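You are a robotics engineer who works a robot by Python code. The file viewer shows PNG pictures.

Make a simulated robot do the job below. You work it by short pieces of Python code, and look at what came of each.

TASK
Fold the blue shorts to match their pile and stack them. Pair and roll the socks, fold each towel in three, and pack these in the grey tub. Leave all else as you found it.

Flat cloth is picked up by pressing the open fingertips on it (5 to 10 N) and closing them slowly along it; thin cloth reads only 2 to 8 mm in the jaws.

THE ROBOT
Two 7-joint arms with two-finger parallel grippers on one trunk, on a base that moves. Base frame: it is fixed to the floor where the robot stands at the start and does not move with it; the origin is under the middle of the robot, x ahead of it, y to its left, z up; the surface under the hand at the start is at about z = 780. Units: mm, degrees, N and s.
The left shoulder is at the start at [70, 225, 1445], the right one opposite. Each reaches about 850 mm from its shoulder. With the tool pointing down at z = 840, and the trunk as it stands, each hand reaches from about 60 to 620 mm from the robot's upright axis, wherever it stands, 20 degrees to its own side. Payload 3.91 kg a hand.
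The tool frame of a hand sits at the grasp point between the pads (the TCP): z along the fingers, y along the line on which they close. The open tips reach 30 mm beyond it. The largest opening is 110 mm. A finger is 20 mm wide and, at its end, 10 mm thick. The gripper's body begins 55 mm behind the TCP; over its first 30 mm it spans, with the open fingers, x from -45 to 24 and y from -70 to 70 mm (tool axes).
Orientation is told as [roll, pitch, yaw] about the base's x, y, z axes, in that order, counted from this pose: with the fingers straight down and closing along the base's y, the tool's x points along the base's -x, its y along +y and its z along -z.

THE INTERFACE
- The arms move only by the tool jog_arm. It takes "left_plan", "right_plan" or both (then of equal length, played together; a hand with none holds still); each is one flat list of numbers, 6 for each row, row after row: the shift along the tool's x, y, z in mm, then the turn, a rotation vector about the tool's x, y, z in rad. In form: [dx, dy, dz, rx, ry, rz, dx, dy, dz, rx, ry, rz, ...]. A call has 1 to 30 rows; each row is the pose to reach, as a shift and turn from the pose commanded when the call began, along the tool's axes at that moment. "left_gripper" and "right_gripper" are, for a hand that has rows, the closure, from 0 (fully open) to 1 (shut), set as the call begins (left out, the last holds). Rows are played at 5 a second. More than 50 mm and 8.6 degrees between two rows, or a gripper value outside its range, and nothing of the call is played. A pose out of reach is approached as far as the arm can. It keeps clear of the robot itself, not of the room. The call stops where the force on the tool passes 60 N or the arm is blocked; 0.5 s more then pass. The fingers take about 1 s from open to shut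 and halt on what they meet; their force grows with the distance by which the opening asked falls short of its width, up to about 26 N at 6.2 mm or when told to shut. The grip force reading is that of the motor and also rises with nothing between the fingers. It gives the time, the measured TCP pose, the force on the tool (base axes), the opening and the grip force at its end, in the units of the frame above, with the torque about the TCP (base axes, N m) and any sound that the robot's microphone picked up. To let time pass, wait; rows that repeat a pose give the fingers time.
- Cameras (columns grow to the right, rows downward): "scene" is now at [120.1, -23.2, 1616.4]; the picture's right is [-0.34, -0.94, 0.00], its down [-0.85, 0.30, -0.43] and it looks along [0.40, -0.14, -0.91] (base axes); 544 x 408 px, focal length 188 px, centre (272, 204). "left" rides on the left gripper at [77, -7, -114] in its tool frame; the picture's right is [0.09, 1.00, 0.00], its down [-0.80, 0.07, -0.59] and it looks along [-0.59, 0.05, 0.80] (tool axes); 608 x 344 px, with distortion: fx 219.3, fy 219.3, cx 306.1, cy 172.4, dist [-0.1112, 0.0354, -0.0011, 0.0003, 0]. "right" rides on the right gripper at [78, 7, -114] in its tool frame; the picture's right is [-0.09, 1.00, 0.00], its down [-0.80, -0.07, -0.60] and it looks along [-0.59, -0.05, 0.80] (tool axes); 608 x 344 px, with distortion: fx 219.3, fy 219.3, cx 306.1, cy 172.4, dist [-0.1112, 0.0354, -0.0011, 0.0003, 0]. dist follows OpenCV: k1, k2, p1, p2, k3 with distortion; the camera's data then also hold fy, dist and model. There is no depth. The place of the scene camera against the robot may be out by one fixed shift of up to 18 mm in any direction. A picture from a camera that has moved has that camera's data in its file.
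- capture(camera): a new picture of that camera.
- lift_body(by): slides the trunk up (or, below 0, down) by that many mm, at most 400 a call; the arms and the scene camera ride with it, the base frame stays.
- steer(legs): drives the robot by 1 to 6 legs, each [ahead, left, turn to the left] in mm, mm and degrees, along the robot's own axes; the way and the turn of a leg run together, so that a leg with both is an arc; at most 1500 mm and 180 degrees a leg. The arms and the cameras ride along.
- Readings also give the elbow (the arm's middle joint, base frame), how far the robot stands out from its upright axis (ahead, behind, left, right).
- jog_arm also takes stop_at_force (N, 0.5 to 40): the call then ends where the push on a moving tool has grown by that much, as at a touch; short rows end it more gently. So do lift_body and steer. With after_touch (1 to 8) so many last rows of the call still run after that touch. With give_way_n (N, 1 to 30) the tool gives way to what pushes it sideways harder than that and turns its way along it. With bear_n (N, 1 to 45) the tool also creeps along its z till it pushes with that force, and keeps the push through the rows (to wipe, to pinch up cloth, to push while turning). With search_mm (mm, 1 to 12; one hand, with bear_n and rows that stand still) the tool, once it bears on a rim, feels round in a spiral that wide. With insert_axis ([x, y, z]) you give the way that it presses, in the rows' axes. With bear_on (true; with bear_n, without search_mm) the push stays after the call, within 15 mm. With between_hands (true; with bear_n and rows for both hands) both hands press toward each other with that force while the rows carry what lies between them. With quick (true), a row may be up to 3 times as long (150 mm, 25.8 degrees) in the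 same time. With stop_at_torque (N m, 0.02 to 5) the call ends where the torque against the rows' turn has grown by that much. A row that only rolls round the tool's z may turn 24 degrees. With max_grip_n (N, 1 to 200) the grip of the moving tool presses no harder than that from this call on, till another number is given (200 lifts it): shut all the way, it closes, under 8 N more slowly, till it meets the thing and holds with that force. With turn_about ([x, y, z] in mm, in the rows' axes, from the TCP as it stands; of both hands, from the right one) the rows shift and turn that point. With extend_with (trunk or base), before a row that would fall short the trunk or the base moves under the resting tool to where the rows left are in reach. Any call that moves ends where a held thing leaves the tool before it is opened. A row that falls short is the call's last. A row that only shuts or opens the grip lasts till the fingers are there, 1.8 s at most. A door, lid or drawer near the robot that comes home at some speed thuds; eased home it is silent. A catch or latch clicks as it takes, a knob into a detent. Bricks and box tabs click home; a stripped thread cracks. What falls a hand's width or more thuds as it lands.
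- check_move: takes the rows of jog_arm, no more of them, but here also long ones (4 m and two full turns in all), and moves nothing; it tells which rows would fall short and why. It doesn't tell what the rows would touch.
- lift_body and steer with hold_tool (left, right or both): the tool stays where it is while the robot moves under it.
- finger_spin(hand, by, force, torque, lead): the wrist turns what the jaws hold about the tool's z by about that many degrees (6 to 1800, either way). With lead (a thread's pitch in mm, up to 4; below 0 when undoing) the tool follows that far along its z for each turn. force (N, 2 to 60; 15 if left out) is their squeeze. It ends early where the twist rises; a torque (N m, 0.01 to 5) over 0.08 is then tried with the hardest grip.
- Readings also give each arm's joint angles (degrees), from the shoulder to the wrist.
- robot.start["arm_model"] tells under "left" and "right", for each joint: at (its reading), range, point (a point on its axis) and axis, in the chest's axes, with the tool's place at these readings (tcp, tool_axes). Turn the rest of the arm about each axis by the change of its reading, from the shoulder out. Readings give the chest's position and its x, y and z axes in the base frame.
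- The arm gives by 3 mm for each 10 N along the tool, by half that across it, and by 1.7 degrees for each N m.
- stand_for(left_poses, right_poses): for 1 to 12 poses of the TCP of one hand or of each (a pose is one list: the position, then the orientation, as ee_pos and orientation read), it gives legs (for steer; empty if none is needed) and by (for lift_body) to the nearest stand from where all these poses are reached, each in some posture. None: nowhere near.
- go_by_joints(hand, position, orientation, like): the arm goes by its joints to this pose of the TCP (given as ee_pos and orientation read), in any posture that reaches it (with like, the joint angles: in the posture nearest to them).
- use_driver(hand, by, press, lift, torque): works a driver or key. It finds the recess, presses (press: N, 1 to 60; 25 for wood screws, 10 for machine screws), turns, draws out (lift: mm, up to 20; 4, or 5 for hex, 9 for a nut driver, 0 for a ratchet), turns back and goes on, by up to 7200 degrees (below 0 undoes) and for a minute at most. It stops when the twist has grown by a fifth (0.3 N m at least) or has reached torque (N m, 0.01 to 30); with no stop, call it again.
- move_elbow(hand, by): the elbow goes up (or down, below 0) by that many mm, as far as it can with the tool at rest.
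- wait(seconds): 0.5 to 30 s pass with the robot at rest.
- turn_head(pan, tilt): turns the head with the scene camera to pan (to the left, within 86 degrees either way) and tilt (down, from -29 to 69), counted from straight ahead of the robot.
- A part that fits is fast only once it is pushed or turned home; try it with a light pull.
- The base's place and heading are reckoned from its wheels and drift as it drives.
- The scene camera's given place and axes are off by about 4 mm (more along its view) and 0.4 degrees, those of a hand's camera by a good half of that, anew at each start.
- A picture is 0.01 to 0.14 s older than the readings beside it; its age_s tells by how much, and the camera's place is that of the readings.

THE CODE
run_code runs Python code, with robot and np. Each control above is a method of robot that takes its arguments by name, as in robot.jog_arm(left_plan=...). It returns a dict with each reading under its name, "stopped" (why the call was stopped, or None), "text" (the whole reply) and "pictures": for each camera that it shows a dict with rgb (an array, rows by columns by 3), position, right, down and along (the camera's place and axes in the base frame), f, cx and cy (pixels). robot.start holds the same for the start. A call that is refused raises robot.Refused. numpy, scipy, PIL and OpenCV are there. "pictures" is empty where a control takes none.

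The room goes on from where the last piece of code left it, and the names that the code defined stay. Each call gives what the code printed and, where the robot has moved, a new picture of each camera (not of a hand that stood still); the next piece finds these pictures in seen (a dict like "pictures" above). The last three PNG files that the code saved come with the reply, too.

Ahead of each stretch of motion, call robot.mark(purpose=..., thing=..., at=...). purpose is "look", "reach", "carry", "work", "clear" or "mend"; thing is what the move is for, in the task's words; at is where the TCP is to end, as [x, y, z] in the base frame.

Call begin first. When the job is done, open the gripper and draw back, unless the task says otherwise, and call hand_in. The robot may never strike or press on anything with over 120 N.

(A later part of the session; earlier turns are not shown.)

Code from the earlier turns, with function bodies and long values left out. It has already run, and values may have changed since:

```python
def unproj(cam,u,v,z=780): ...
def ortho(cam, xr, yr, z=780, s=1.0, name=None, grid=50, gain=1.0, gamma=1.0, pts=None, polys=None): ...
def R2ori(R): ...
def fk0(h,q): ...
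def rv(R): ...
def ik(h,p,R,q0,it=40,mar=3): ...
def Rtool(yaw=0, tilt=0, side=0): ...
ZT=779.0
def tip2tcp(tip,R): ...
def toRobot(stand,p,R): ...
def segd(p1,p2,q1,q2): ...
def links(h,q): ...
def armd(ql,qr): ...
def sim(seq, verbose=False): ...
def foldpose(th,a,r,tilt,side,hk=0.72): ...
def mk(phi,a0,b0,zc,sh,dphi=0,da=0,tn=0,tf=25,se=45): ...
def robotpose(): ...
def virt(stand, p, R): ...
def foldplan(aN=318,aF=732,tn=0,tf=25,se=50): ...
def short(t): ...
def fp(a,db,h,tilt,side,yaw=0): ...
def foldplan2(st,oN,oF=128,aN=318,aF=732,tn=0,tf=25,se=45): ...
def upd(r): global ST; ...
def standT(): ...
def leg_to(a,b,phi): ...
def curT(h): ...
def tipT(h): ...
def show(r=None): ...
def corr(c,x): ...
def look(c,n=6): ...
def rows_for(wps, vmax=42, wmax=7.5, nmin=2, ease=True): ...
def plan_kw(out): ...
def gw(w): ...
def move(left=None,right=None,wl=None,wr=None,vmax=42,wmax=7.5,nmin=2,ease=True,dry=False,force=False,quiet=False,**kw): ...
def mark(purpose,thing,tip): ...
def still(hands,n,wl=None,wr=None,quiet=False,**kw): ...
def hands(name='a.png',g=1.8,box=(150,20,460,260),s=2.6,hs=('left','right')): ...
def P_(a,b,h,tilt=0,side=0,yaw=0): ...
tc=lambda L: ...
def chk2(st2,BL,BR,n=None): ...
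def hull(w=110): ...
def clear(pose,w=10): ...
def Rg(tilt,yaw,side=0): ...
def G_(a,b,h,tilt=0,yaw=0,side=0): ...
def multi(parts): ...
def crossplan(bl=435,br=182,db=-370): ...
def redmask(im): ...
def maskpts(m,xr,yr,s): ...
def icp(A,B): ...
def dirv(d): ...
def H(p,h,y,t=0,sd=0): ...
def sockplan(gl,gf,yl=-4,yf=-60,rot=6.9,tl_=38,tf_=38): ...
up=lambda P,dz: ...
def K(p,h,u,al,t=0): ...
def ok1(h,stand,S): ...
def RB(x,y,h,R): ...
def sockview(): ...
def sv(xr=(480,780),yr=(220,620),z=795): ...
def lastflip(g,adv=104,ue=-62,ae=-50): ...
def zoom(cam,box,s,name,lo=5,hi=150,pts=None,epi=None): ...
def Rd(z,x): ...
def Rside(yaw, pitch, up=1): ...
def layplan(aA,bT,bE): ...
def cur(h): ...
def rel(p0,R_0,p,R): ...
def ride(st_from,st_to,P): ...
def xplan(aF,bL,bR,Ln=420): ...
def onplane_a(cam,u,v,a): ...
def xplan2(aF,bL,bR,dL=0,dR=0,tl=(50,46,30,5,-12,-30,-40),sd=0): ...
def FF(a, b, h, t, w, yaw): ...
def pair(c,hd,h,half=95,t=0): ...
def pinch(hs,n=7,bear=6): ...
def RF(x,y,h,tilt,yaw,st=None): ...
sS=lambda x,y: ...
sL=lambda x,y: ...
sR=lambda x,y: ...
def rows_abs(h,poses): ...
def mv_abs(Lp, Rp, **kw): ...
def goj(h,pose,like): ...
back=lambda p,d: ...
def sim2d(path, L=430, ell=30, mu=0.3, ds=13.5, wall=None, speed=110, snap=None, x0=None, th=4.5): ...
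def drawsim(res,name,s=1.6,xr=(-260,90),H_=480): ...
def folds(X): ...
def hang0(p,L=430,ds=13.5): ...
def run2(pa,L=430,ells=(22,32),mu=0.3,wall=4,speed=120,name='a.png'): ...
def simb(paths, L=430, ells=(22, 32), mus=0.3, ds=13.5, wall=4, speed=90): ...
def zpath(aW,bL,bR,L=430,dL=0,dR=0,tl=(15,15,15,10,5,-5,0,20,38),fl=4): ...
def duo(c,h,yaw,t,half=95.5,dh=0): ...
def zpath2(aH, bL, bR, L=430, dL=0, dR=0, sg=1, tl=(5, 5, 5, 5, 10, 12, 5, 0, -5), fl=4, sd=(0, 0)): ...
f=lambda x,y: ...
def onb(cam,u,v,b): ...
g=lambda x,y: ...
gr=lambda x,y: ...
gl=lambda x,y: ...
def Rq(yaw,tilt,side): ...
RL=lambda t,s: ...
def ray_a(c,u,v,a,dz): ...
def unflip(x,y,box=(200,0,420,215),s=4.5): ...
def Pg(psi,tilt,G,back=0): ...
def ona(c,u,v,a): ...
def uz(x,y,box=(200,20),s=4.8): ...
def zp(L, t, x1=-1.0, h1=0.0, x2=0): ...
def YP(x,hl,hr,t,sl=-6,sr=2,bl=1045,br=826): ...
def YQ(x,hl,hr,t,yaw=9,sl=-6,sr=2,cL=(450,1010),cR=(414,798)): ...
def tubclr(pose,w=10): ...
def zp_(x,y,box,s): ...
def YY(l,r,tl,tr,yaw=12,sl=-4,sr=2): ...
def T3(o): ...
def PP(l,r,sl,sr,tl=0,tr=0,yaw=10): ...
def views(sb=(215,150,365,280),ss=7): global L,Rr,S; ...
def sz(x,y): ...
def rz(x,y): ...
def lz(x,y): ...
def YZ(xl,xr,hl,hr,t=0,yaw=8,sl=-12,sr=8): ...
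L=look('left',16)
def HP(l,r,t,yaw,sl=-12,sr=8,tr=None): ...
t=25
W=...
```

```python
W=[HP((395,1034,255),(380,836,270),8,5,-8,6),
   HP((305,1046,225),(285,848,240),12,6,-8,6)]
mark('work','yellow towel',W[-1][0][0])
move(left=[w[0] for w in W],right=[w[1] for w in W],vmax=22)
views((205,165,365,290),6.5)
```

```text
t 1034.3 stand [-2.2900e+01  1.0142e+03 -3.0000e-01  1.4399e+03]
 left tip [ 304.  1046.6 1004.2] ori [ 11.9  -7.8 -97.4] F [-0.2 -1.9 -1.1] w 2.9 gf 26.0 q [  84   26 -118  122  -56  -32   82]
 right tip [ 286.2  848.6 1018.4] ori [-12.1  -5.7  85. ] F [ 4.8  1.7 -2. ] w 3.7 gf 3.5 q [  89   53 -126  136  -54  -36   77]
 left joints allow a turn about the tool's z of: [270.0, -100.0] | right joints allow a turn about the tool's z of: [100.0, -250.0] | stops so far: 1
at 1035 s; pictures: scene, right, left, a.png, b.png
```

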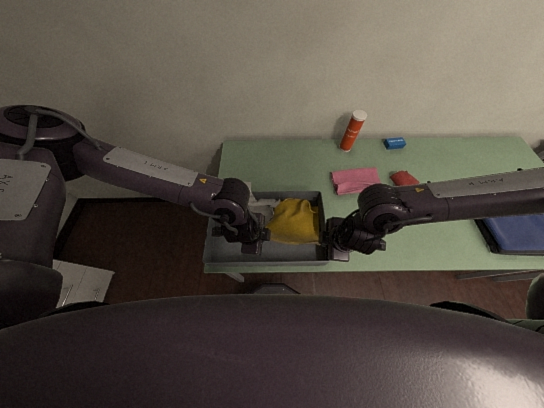

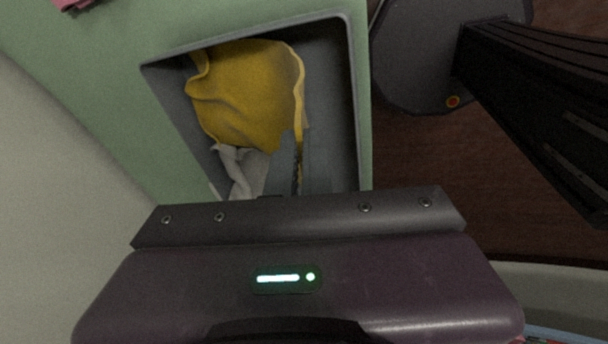

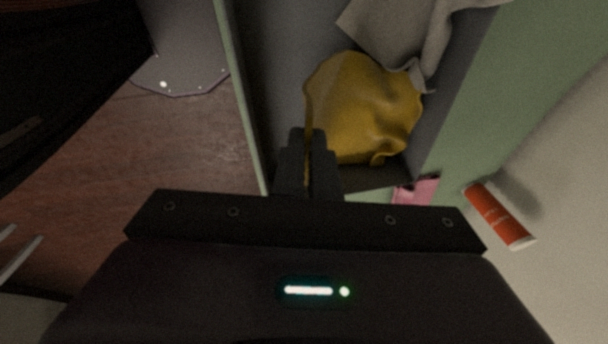

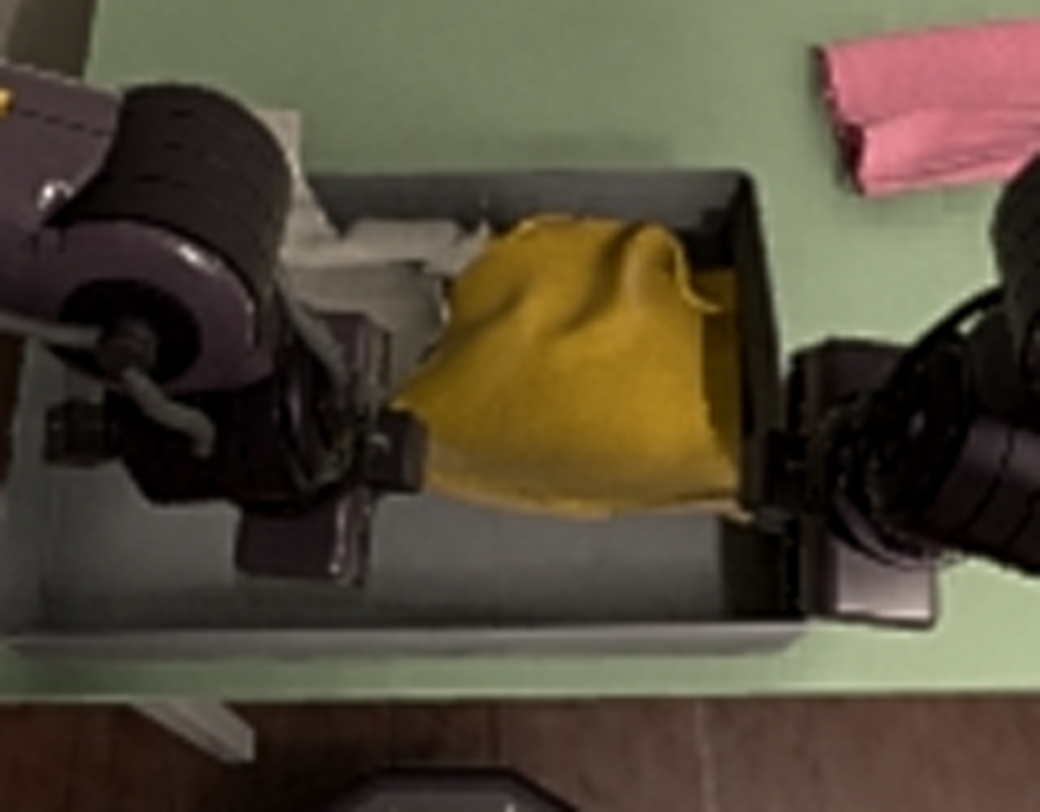

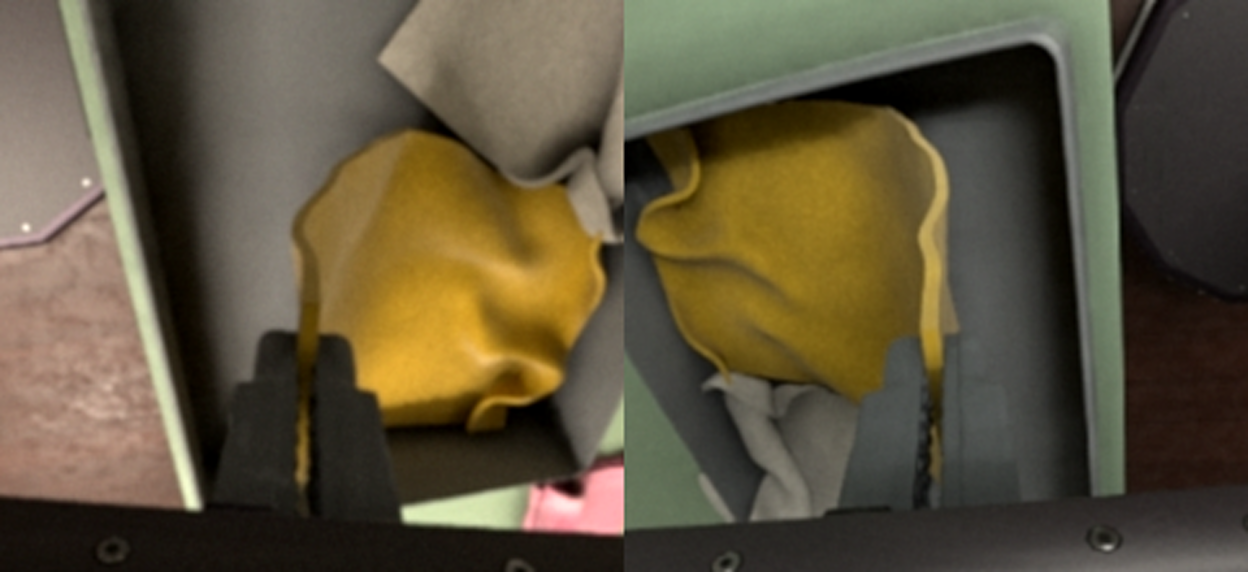

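```python
W=[HP((262,1066,270),(255,868,280),14,4,-10,7),
   HP((255,1078,315),(250,880,322),14,4,-12,8)]
mark('work','yellow towel',W[-1][0][0])
move(left=[w[0] for w in W],right=[w[1] for w in W],vmax=16)
views((205,165,365,290),6.5)
```

```text
rows 9 right hand would fall short: row 5, 6, 7, 8, 9 (row 5: joint 4 at its end (1 is at the shoulder); short by 6.0 mm and 0.0 degrees; the last pose is in reach with the trunk moved by -300.0 mm; with extend_with the robot looks for a place from which the rows are in reach)
Traceback (most recent call last):
  File "code368", line 4, in <module>
    move(left=[w[0] for w in W],right=[w[1] for w in W],vmax=16)
    ~~~~^^^^^^^^^^^^^^^^^^^^^^^^^^^^^^^^^^^^^^^^^^^^^^^^^^^^^^^^
  File "code17", line 60, in move
    raise RuntimeError('not in reach')
RuntimeError: not in reach
at 1035 s; pictures: scene
```

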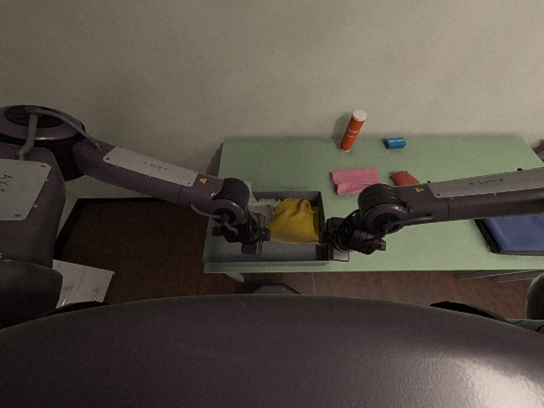

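```python
for t in (2,-4,-10):
    W=[HP((265,1066,268),(258,868,278),t+4,4,-8,3),HP((255,1078,312),(252,880,318),t,4,-10,3)]
    if move(left=[w[0] for w in W],right=[w[1] for w in W],vmax=16,dry=True): break
mark('work','yellow towel',W[-1][0][0])
move(left=[w[0] for w in W],right=[w[1] for w in W],vmax=16)
views((205,165,365,290),6.5)
```

```text
rows 8 every row is in reach
t 1037.4 stand [-2.2900e+01  1.0142e+03 -3.0000e-01  1.4394e+03]
 left tip [ 255.7 1078.9 1091.4] ori [  2.  -10.  -94.8] F [ 2.4 -0.4 -2.6] w 2.6 gf 26.1 q [  94   37 -109  138  -67  -13   93]
 right tip [ 251.3  880.2 1097.3] ori [-2.2 -3.  86.2] F [ 3.   1.7 -1.8] w 3.7 gf 3.2 q [  99   44 -112  143  -73  -12  100]
 left joints allow a turn about the tool's z of: [270.0, -80.0] | right joints allow a turn about the tool's z of: [70.0, -270.0] | stops so far: 1
at 1038 s; pictures: scene, right, left, a.png, b.png
```

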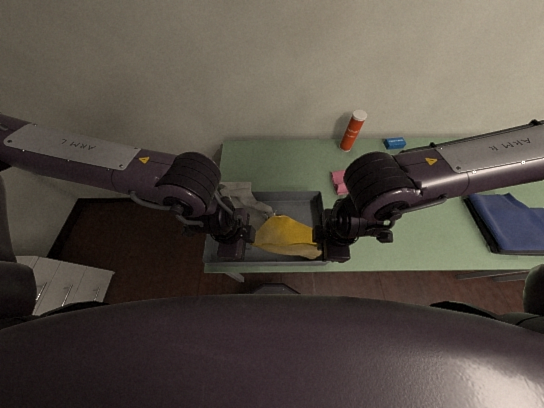

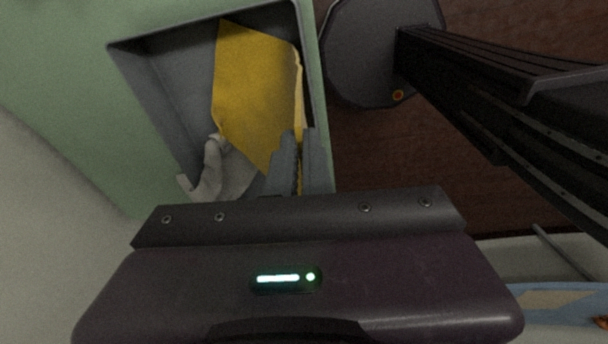

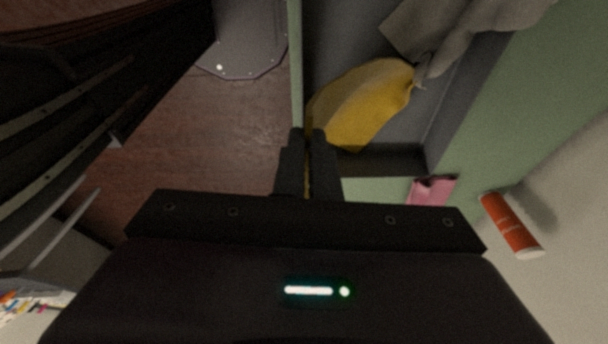

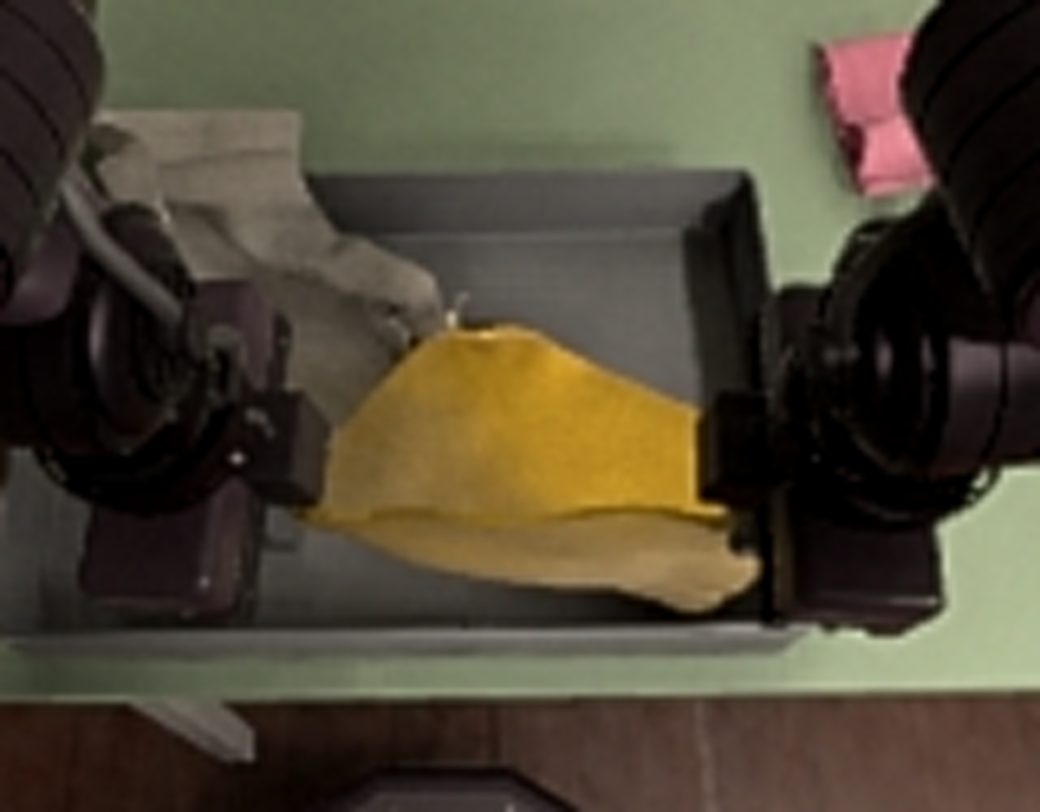

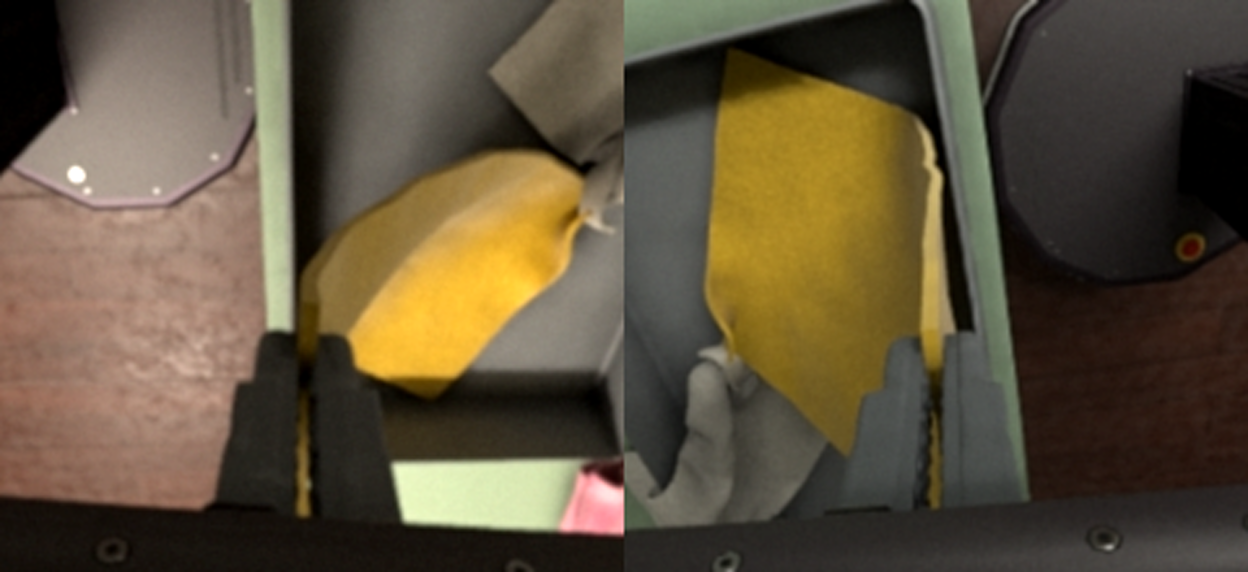

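```python
Rr=look('right',12)
ortho(Rr,(240,600),(770,1150),786,2.6,'a.png',25,1.4);
ortho(L,(240,600),(770,1150),786,2.6,'b.png',25,1.8);
for nm,uv in dict(Q=(730,47),e1=(706,290),lk=(735,358),re=(890,105)).items():
    print(nm,[tuple(np.round(unproj(Rr,*rz(*uv),ZT+h)[:2]).astype(int).tolist()) for h in (7,25,45)])
T3([(Rr,*rz(735,358)),(L,*lz(583,212))])
```

```text
Q [(395, 789), (389, 789), (381, 790)]
e1 [(484, 955), (474, 949), (463, 942)]
lk [(485, 1024), (475, 1015), (464, 1005)]
re [(294, 844), (292, 842), (289, 840)]
[ 468. 1009.   37.] [array([ 0.1, -0. ]), array([0.2, 0. ])]
at 1038 s; pictures: a.png, b.png
```

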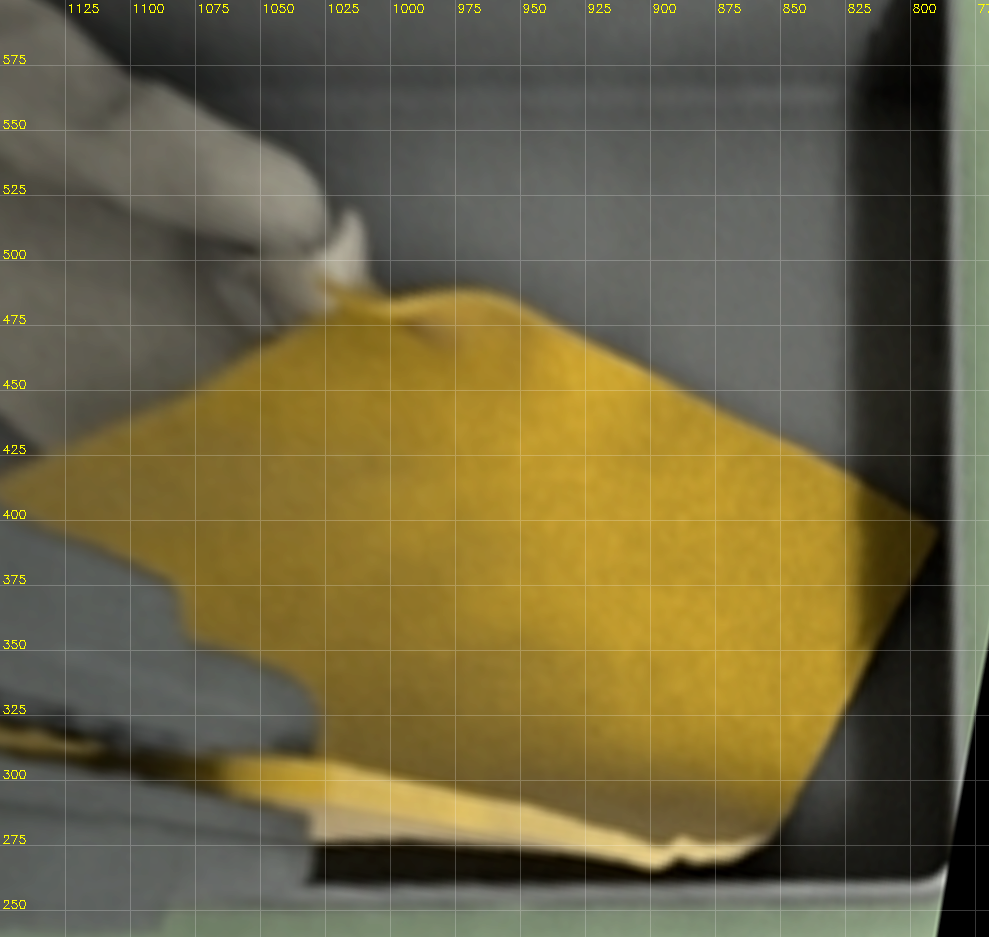

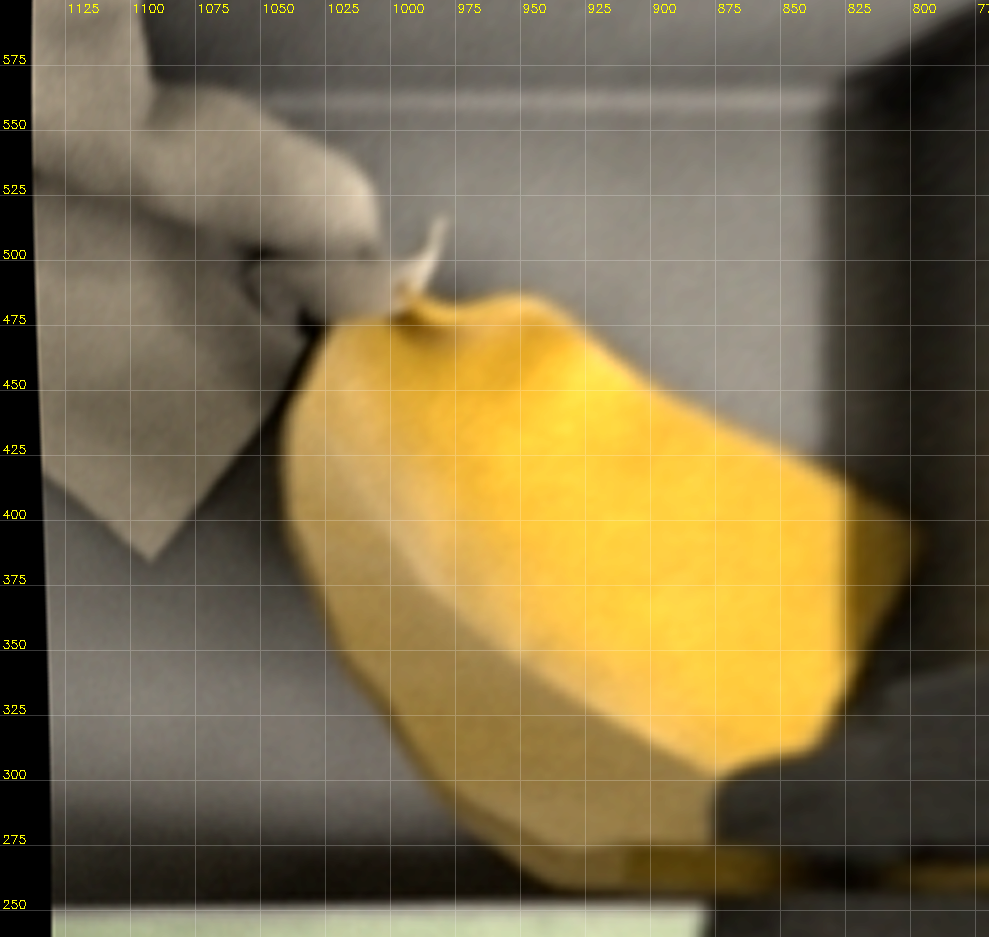

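```python
W=[HP((330,1055,375),(305,858,412),2,7,-12,5),
   HP((385,1040,412),(350,848,452),2,10,-14,6),
   HP((470,1020,415),(440,828,452),2,10,-14,6)]
for w in W: print(np.linalg.norm(np.array(w[0][0])-w[1][0]))
mark('mend','yellow towel',W[-1][0][0])
move(left=[w[0] for w in W],right=[w[1] for w in W],vmax=20)
views((215,130,365,270))
```

```text
201.9975247373096
199.22098283062454
197.82062582046393
t 1041.2 stand [-2.2900e+01  1.0142e+03 -3.0000e-01  1.4388e+03]
 left tip [ 470.9 1020.3 1193.8] ori [   2.1  -14.1 -100.2] F [ 1.  -1.4 -1.3] w 2.6 gf 26.1 q [ 105   24 -102   94  -69   18   64]
 right tip [ 440.2  827.1 1230.5] ori [-1.9 -5.9 80.3] F [ 0.3  0.8 -2.9] w 3.7 gf 3.3 q [ 128   46 -120  113  -72   22   75]
 left joints allow a turn about the tool's z of: [260.0, -110.0] | right joints allow a turn about the tool's z of: [100.0, -250.0] | stops so far: 1
at 1043 s; pictures: scene, right, left, a.png, b.png
```

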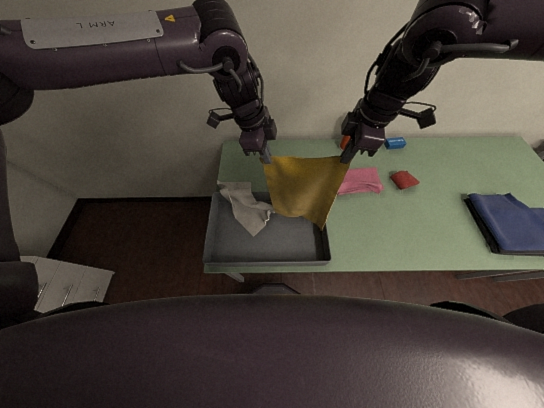

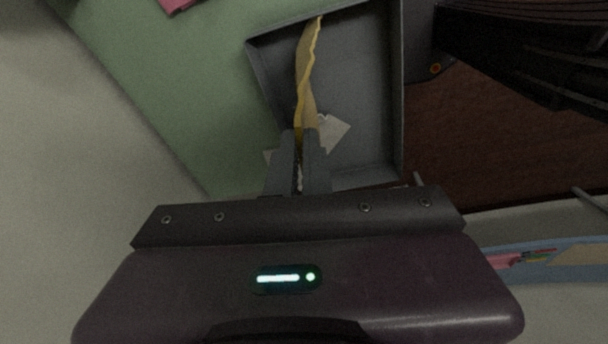

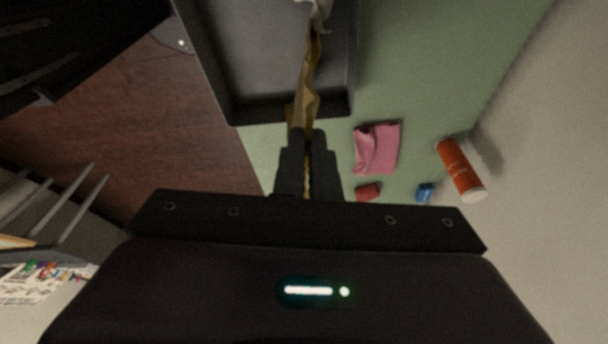

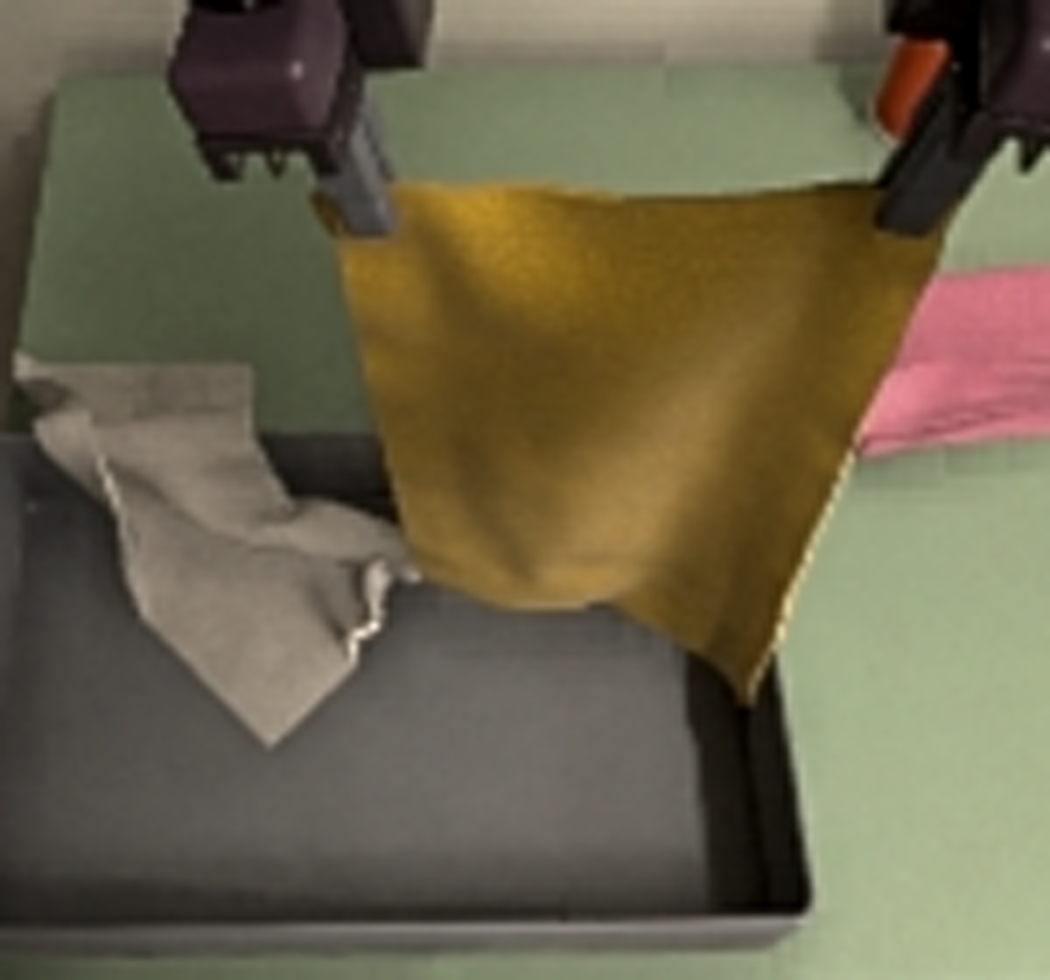

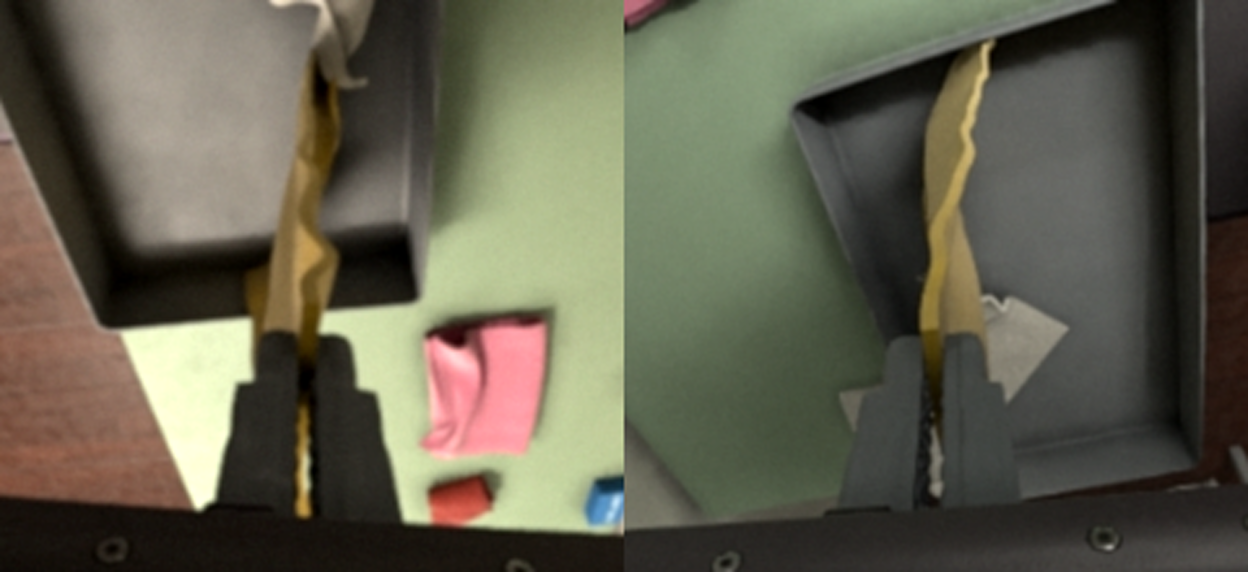

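```python
W=[HP((475,1100,425),(458,905,452),2,6,-14,6)]
mark('mend','yellow towel',W[-1][0][0])
move(left=[w[0] for w in W],right=[w[1] for w in W],vmax=18)
views((205,130,355,270))
```

```text
t 1044.9 stand [-2.2900e+01  1.0142e+03 -3.0000e-01  1.4395e+03]
 left tip [ 474.  1101.4 1204. ] ori [  2.3 -14.1 -97. ] F [ 0.4 -2.1 -2.3] w 2.6 gf 25.9 q [ 107   37 -102  100  -72   18   59]
 right tip [ 458.6  905.4 1231. ] ori [-2.  -6.  84.2] F [0.3 0.7 0.1] w 3.7 gf 3.6 q [ 123   32 -116  106  -69   24   79]
 left joints allow a turn about the tool's z of: [250.0, -110.0] | right joints allow a turn about the tool's z of: [90.0, -260.0] | stops so far: 1
at 1046 s; pictures: scene, right, left, a.png, b.png
```

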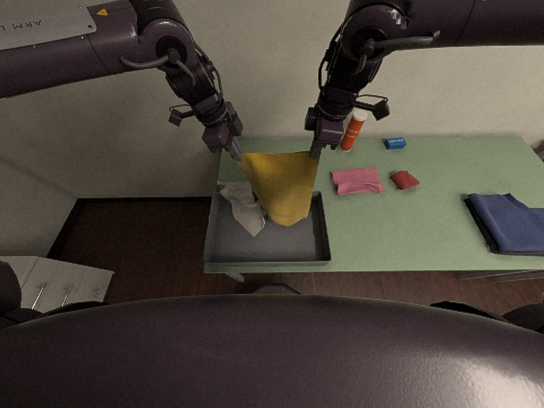

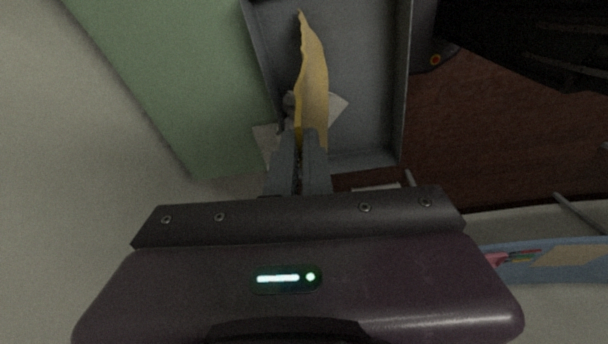

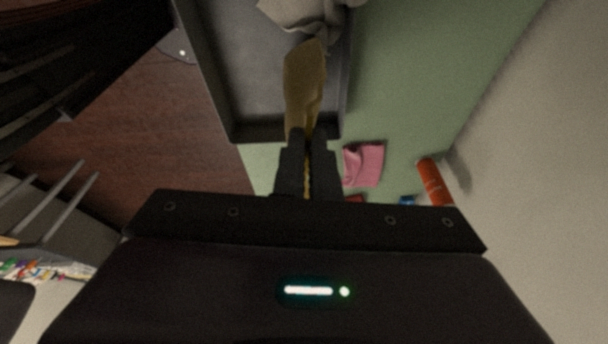

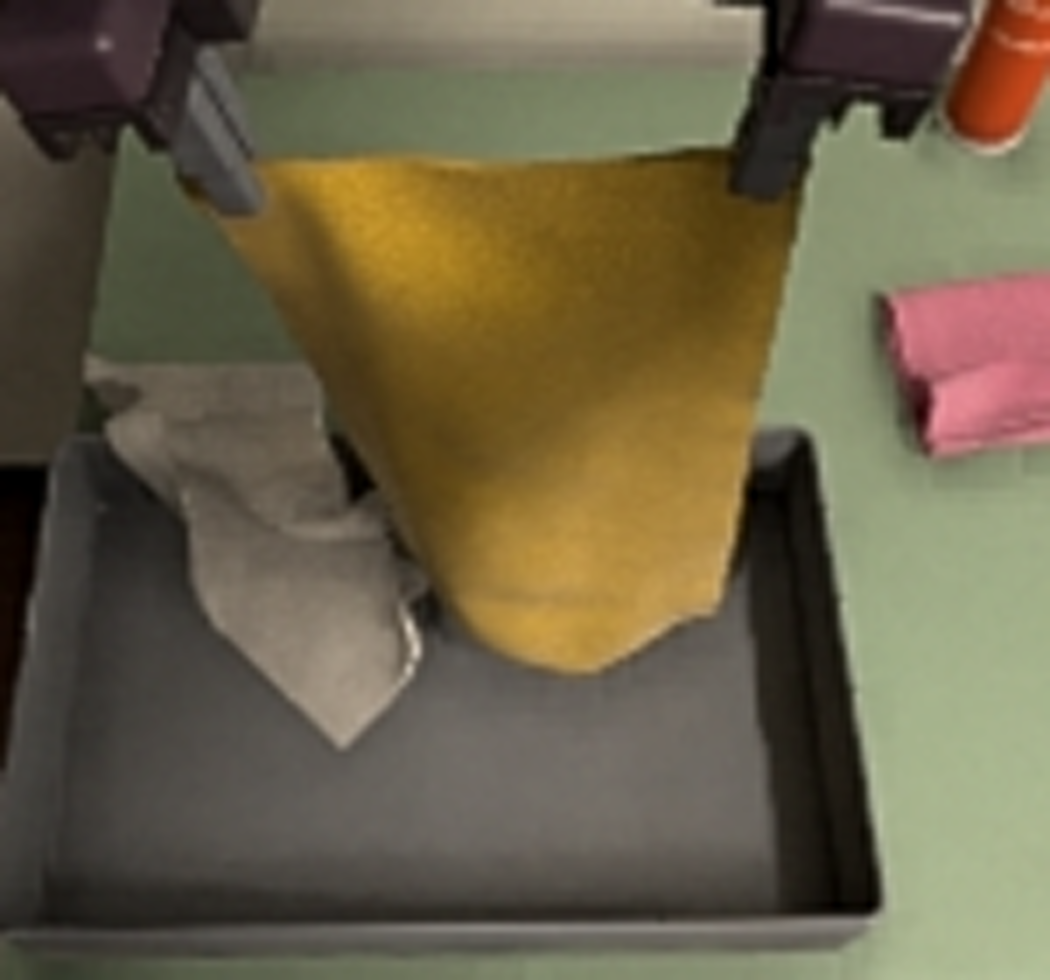

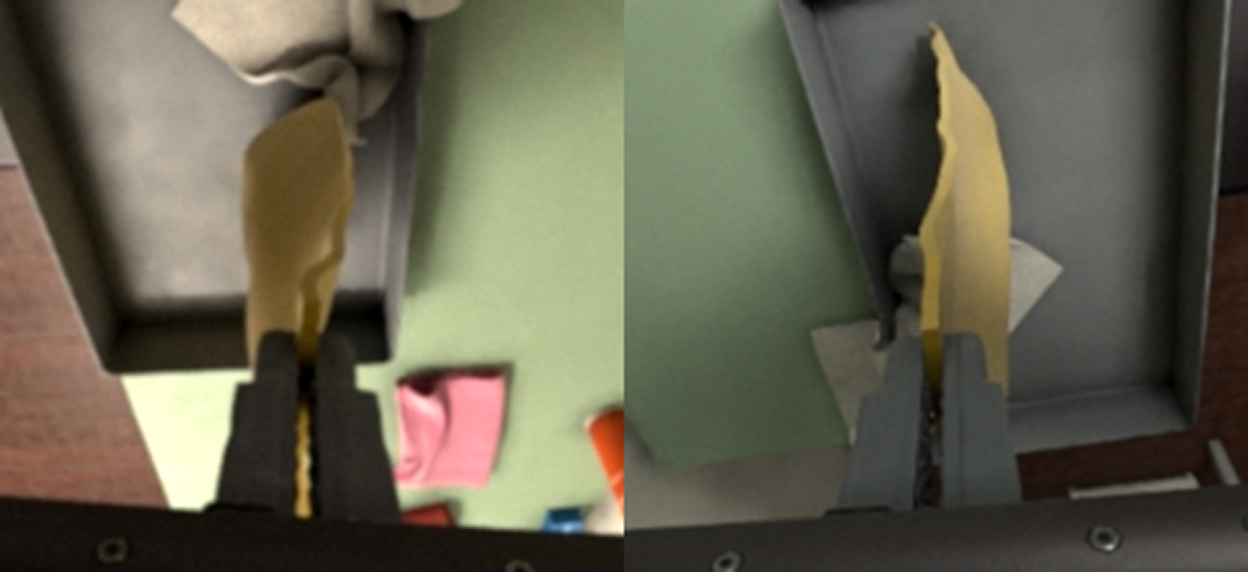

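```python
W=[HP((455,1088,398),(432,892,418),3,7,-14,6),
   HP((405,1068,345),(375,870,362),4,8,-12,6),
   HP((345,1062,290),(315,864,305),5,9,-10,6)]
mark('work','yellow towel',W[-1][0][0])
move(left=[w[0] for w in W],right=[w[1] for w in W],vmax=20)
views((205,165,365,290),6.5)
ortho(Rr,(240,600),(770,1150),786,2.6,'c.png',25,1.4);
```

```text
t 1049.4 stand [-2.2900e+01  1.0142e+03 -3.0000e-01  1.4396e+03]
 left tip [ 345.  1061.  1068.9] ori [  4.7  -9.8 -99.6] F [-0.6 -2.2 -2.1] w 2.6 gf 26.2 q [  93   33 -111  121  -62   -9   75]
 right tip [ 314.3  864.  1084.3] ori [-5.  -6.  81.6] F [ 2.6  0.4 -1.4] w 3.7 gf 3.2 q [ 108   48 -125  135  -60  -12   90]
 left joints allow a turn about the tool's z of: [260.0, -100.0] | right joints allow a turn about the tool's z of: [80.0, -260.0] | stops so far: 1
at 1050 s; pictures: scene, right, left, a.png, b.png, c.png
```

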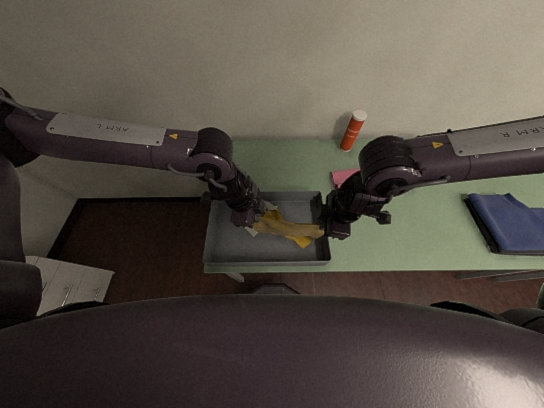

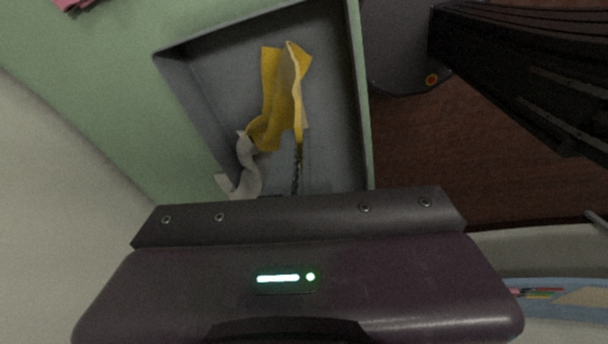

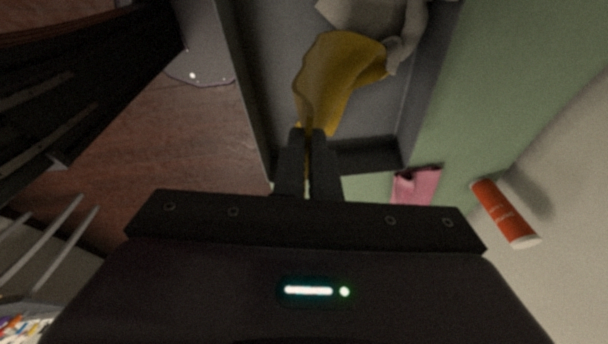

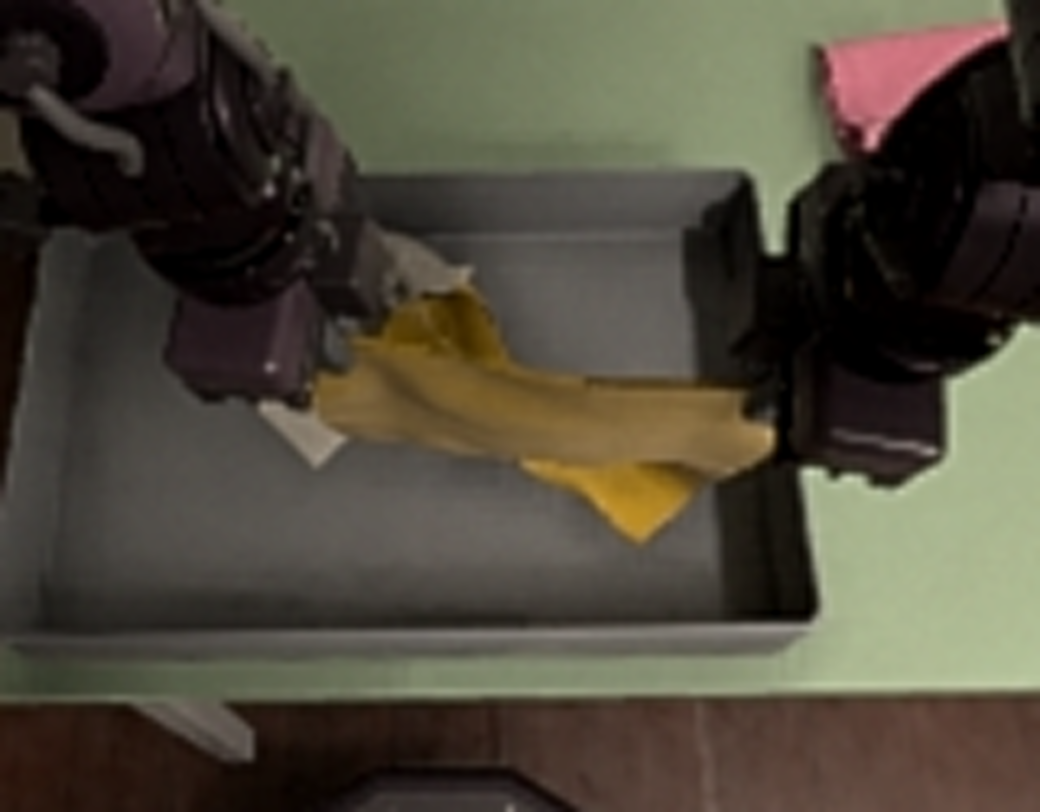

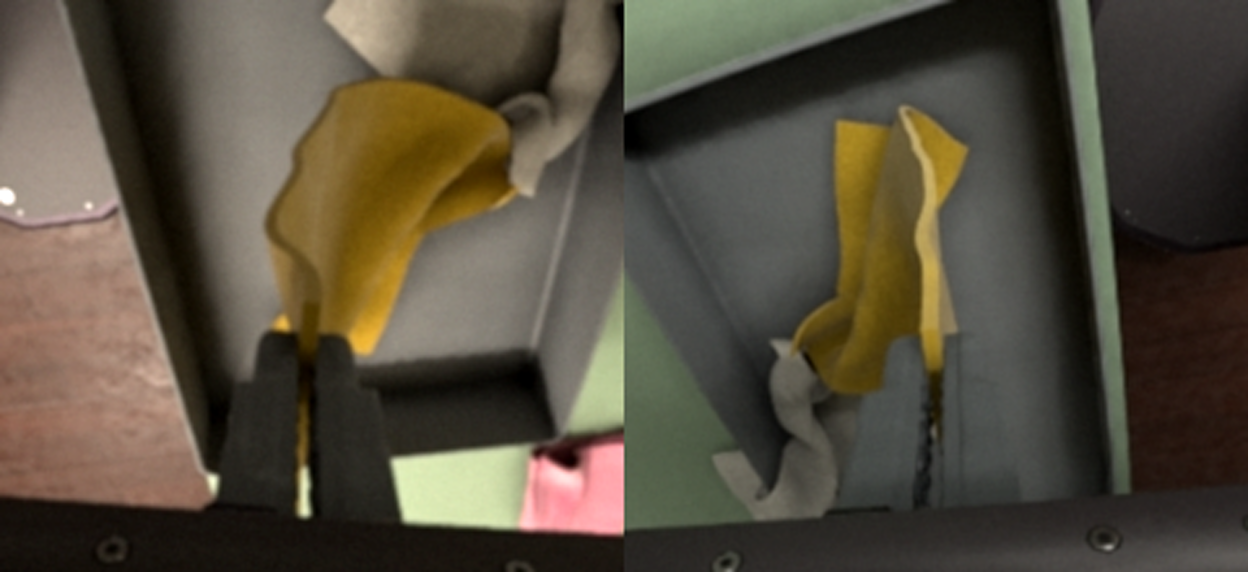

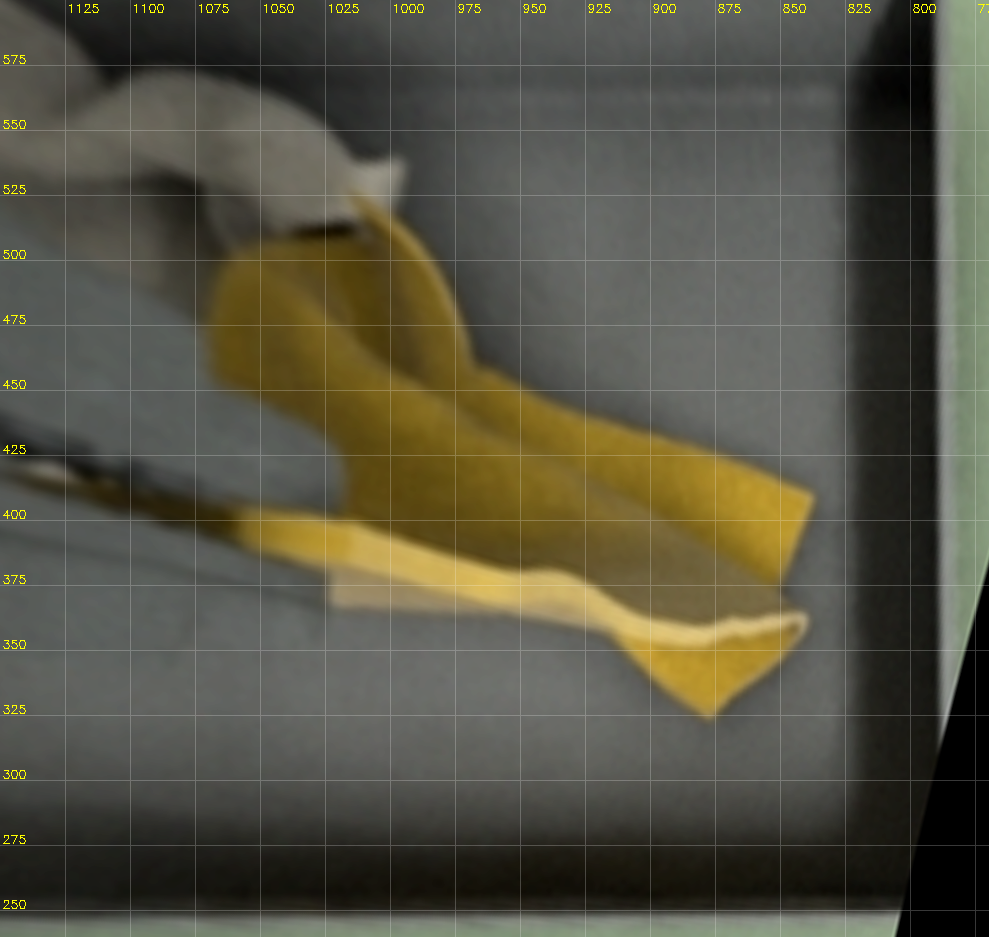

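```python
W=[HP((385,1066,375),(350,870,400),4,8,-12,6),
   HP((440,1080,415),(415,884,452),6,7,-14,6),
   HP((530,1085,418),(525,888,452),10,2,-14,6)]
mark('mend','yellow towel',W[-1][0][0])
move(left=[w[0] for w in W],right=[w[1] for w in W],vmax=22)
views((205,120,355,260))
```

```text
t 1054.3 stand [-2.2900e+01  1.0142e+03 -3.0000e-01  1.4392e+03]
 left tip [ 530.6 1085.1 1197.2] ori [ 10.5 -13.8 -94.4] F [-2.1  0.7 -2.6] w 2.6 gf 26.4 q [ 106   33 -104   94  -66   10   61]
 right tip [ 525.7  887.7 1231.1] ori [-10.1  -6.1  88.7] F [ 0.3  2.7 -3.6] w 3.7 gf 3.8 q [ 120   32 -116   98  -67   17   67]
 left joints allow a turn about the tool's z of: [250.0, -120.0] | right joints allow a turn about the tool's z of: [110.0, -250.0] | stops so far: 1
at 1057 s; pictures: scene, right, left, a.png, b.png
```

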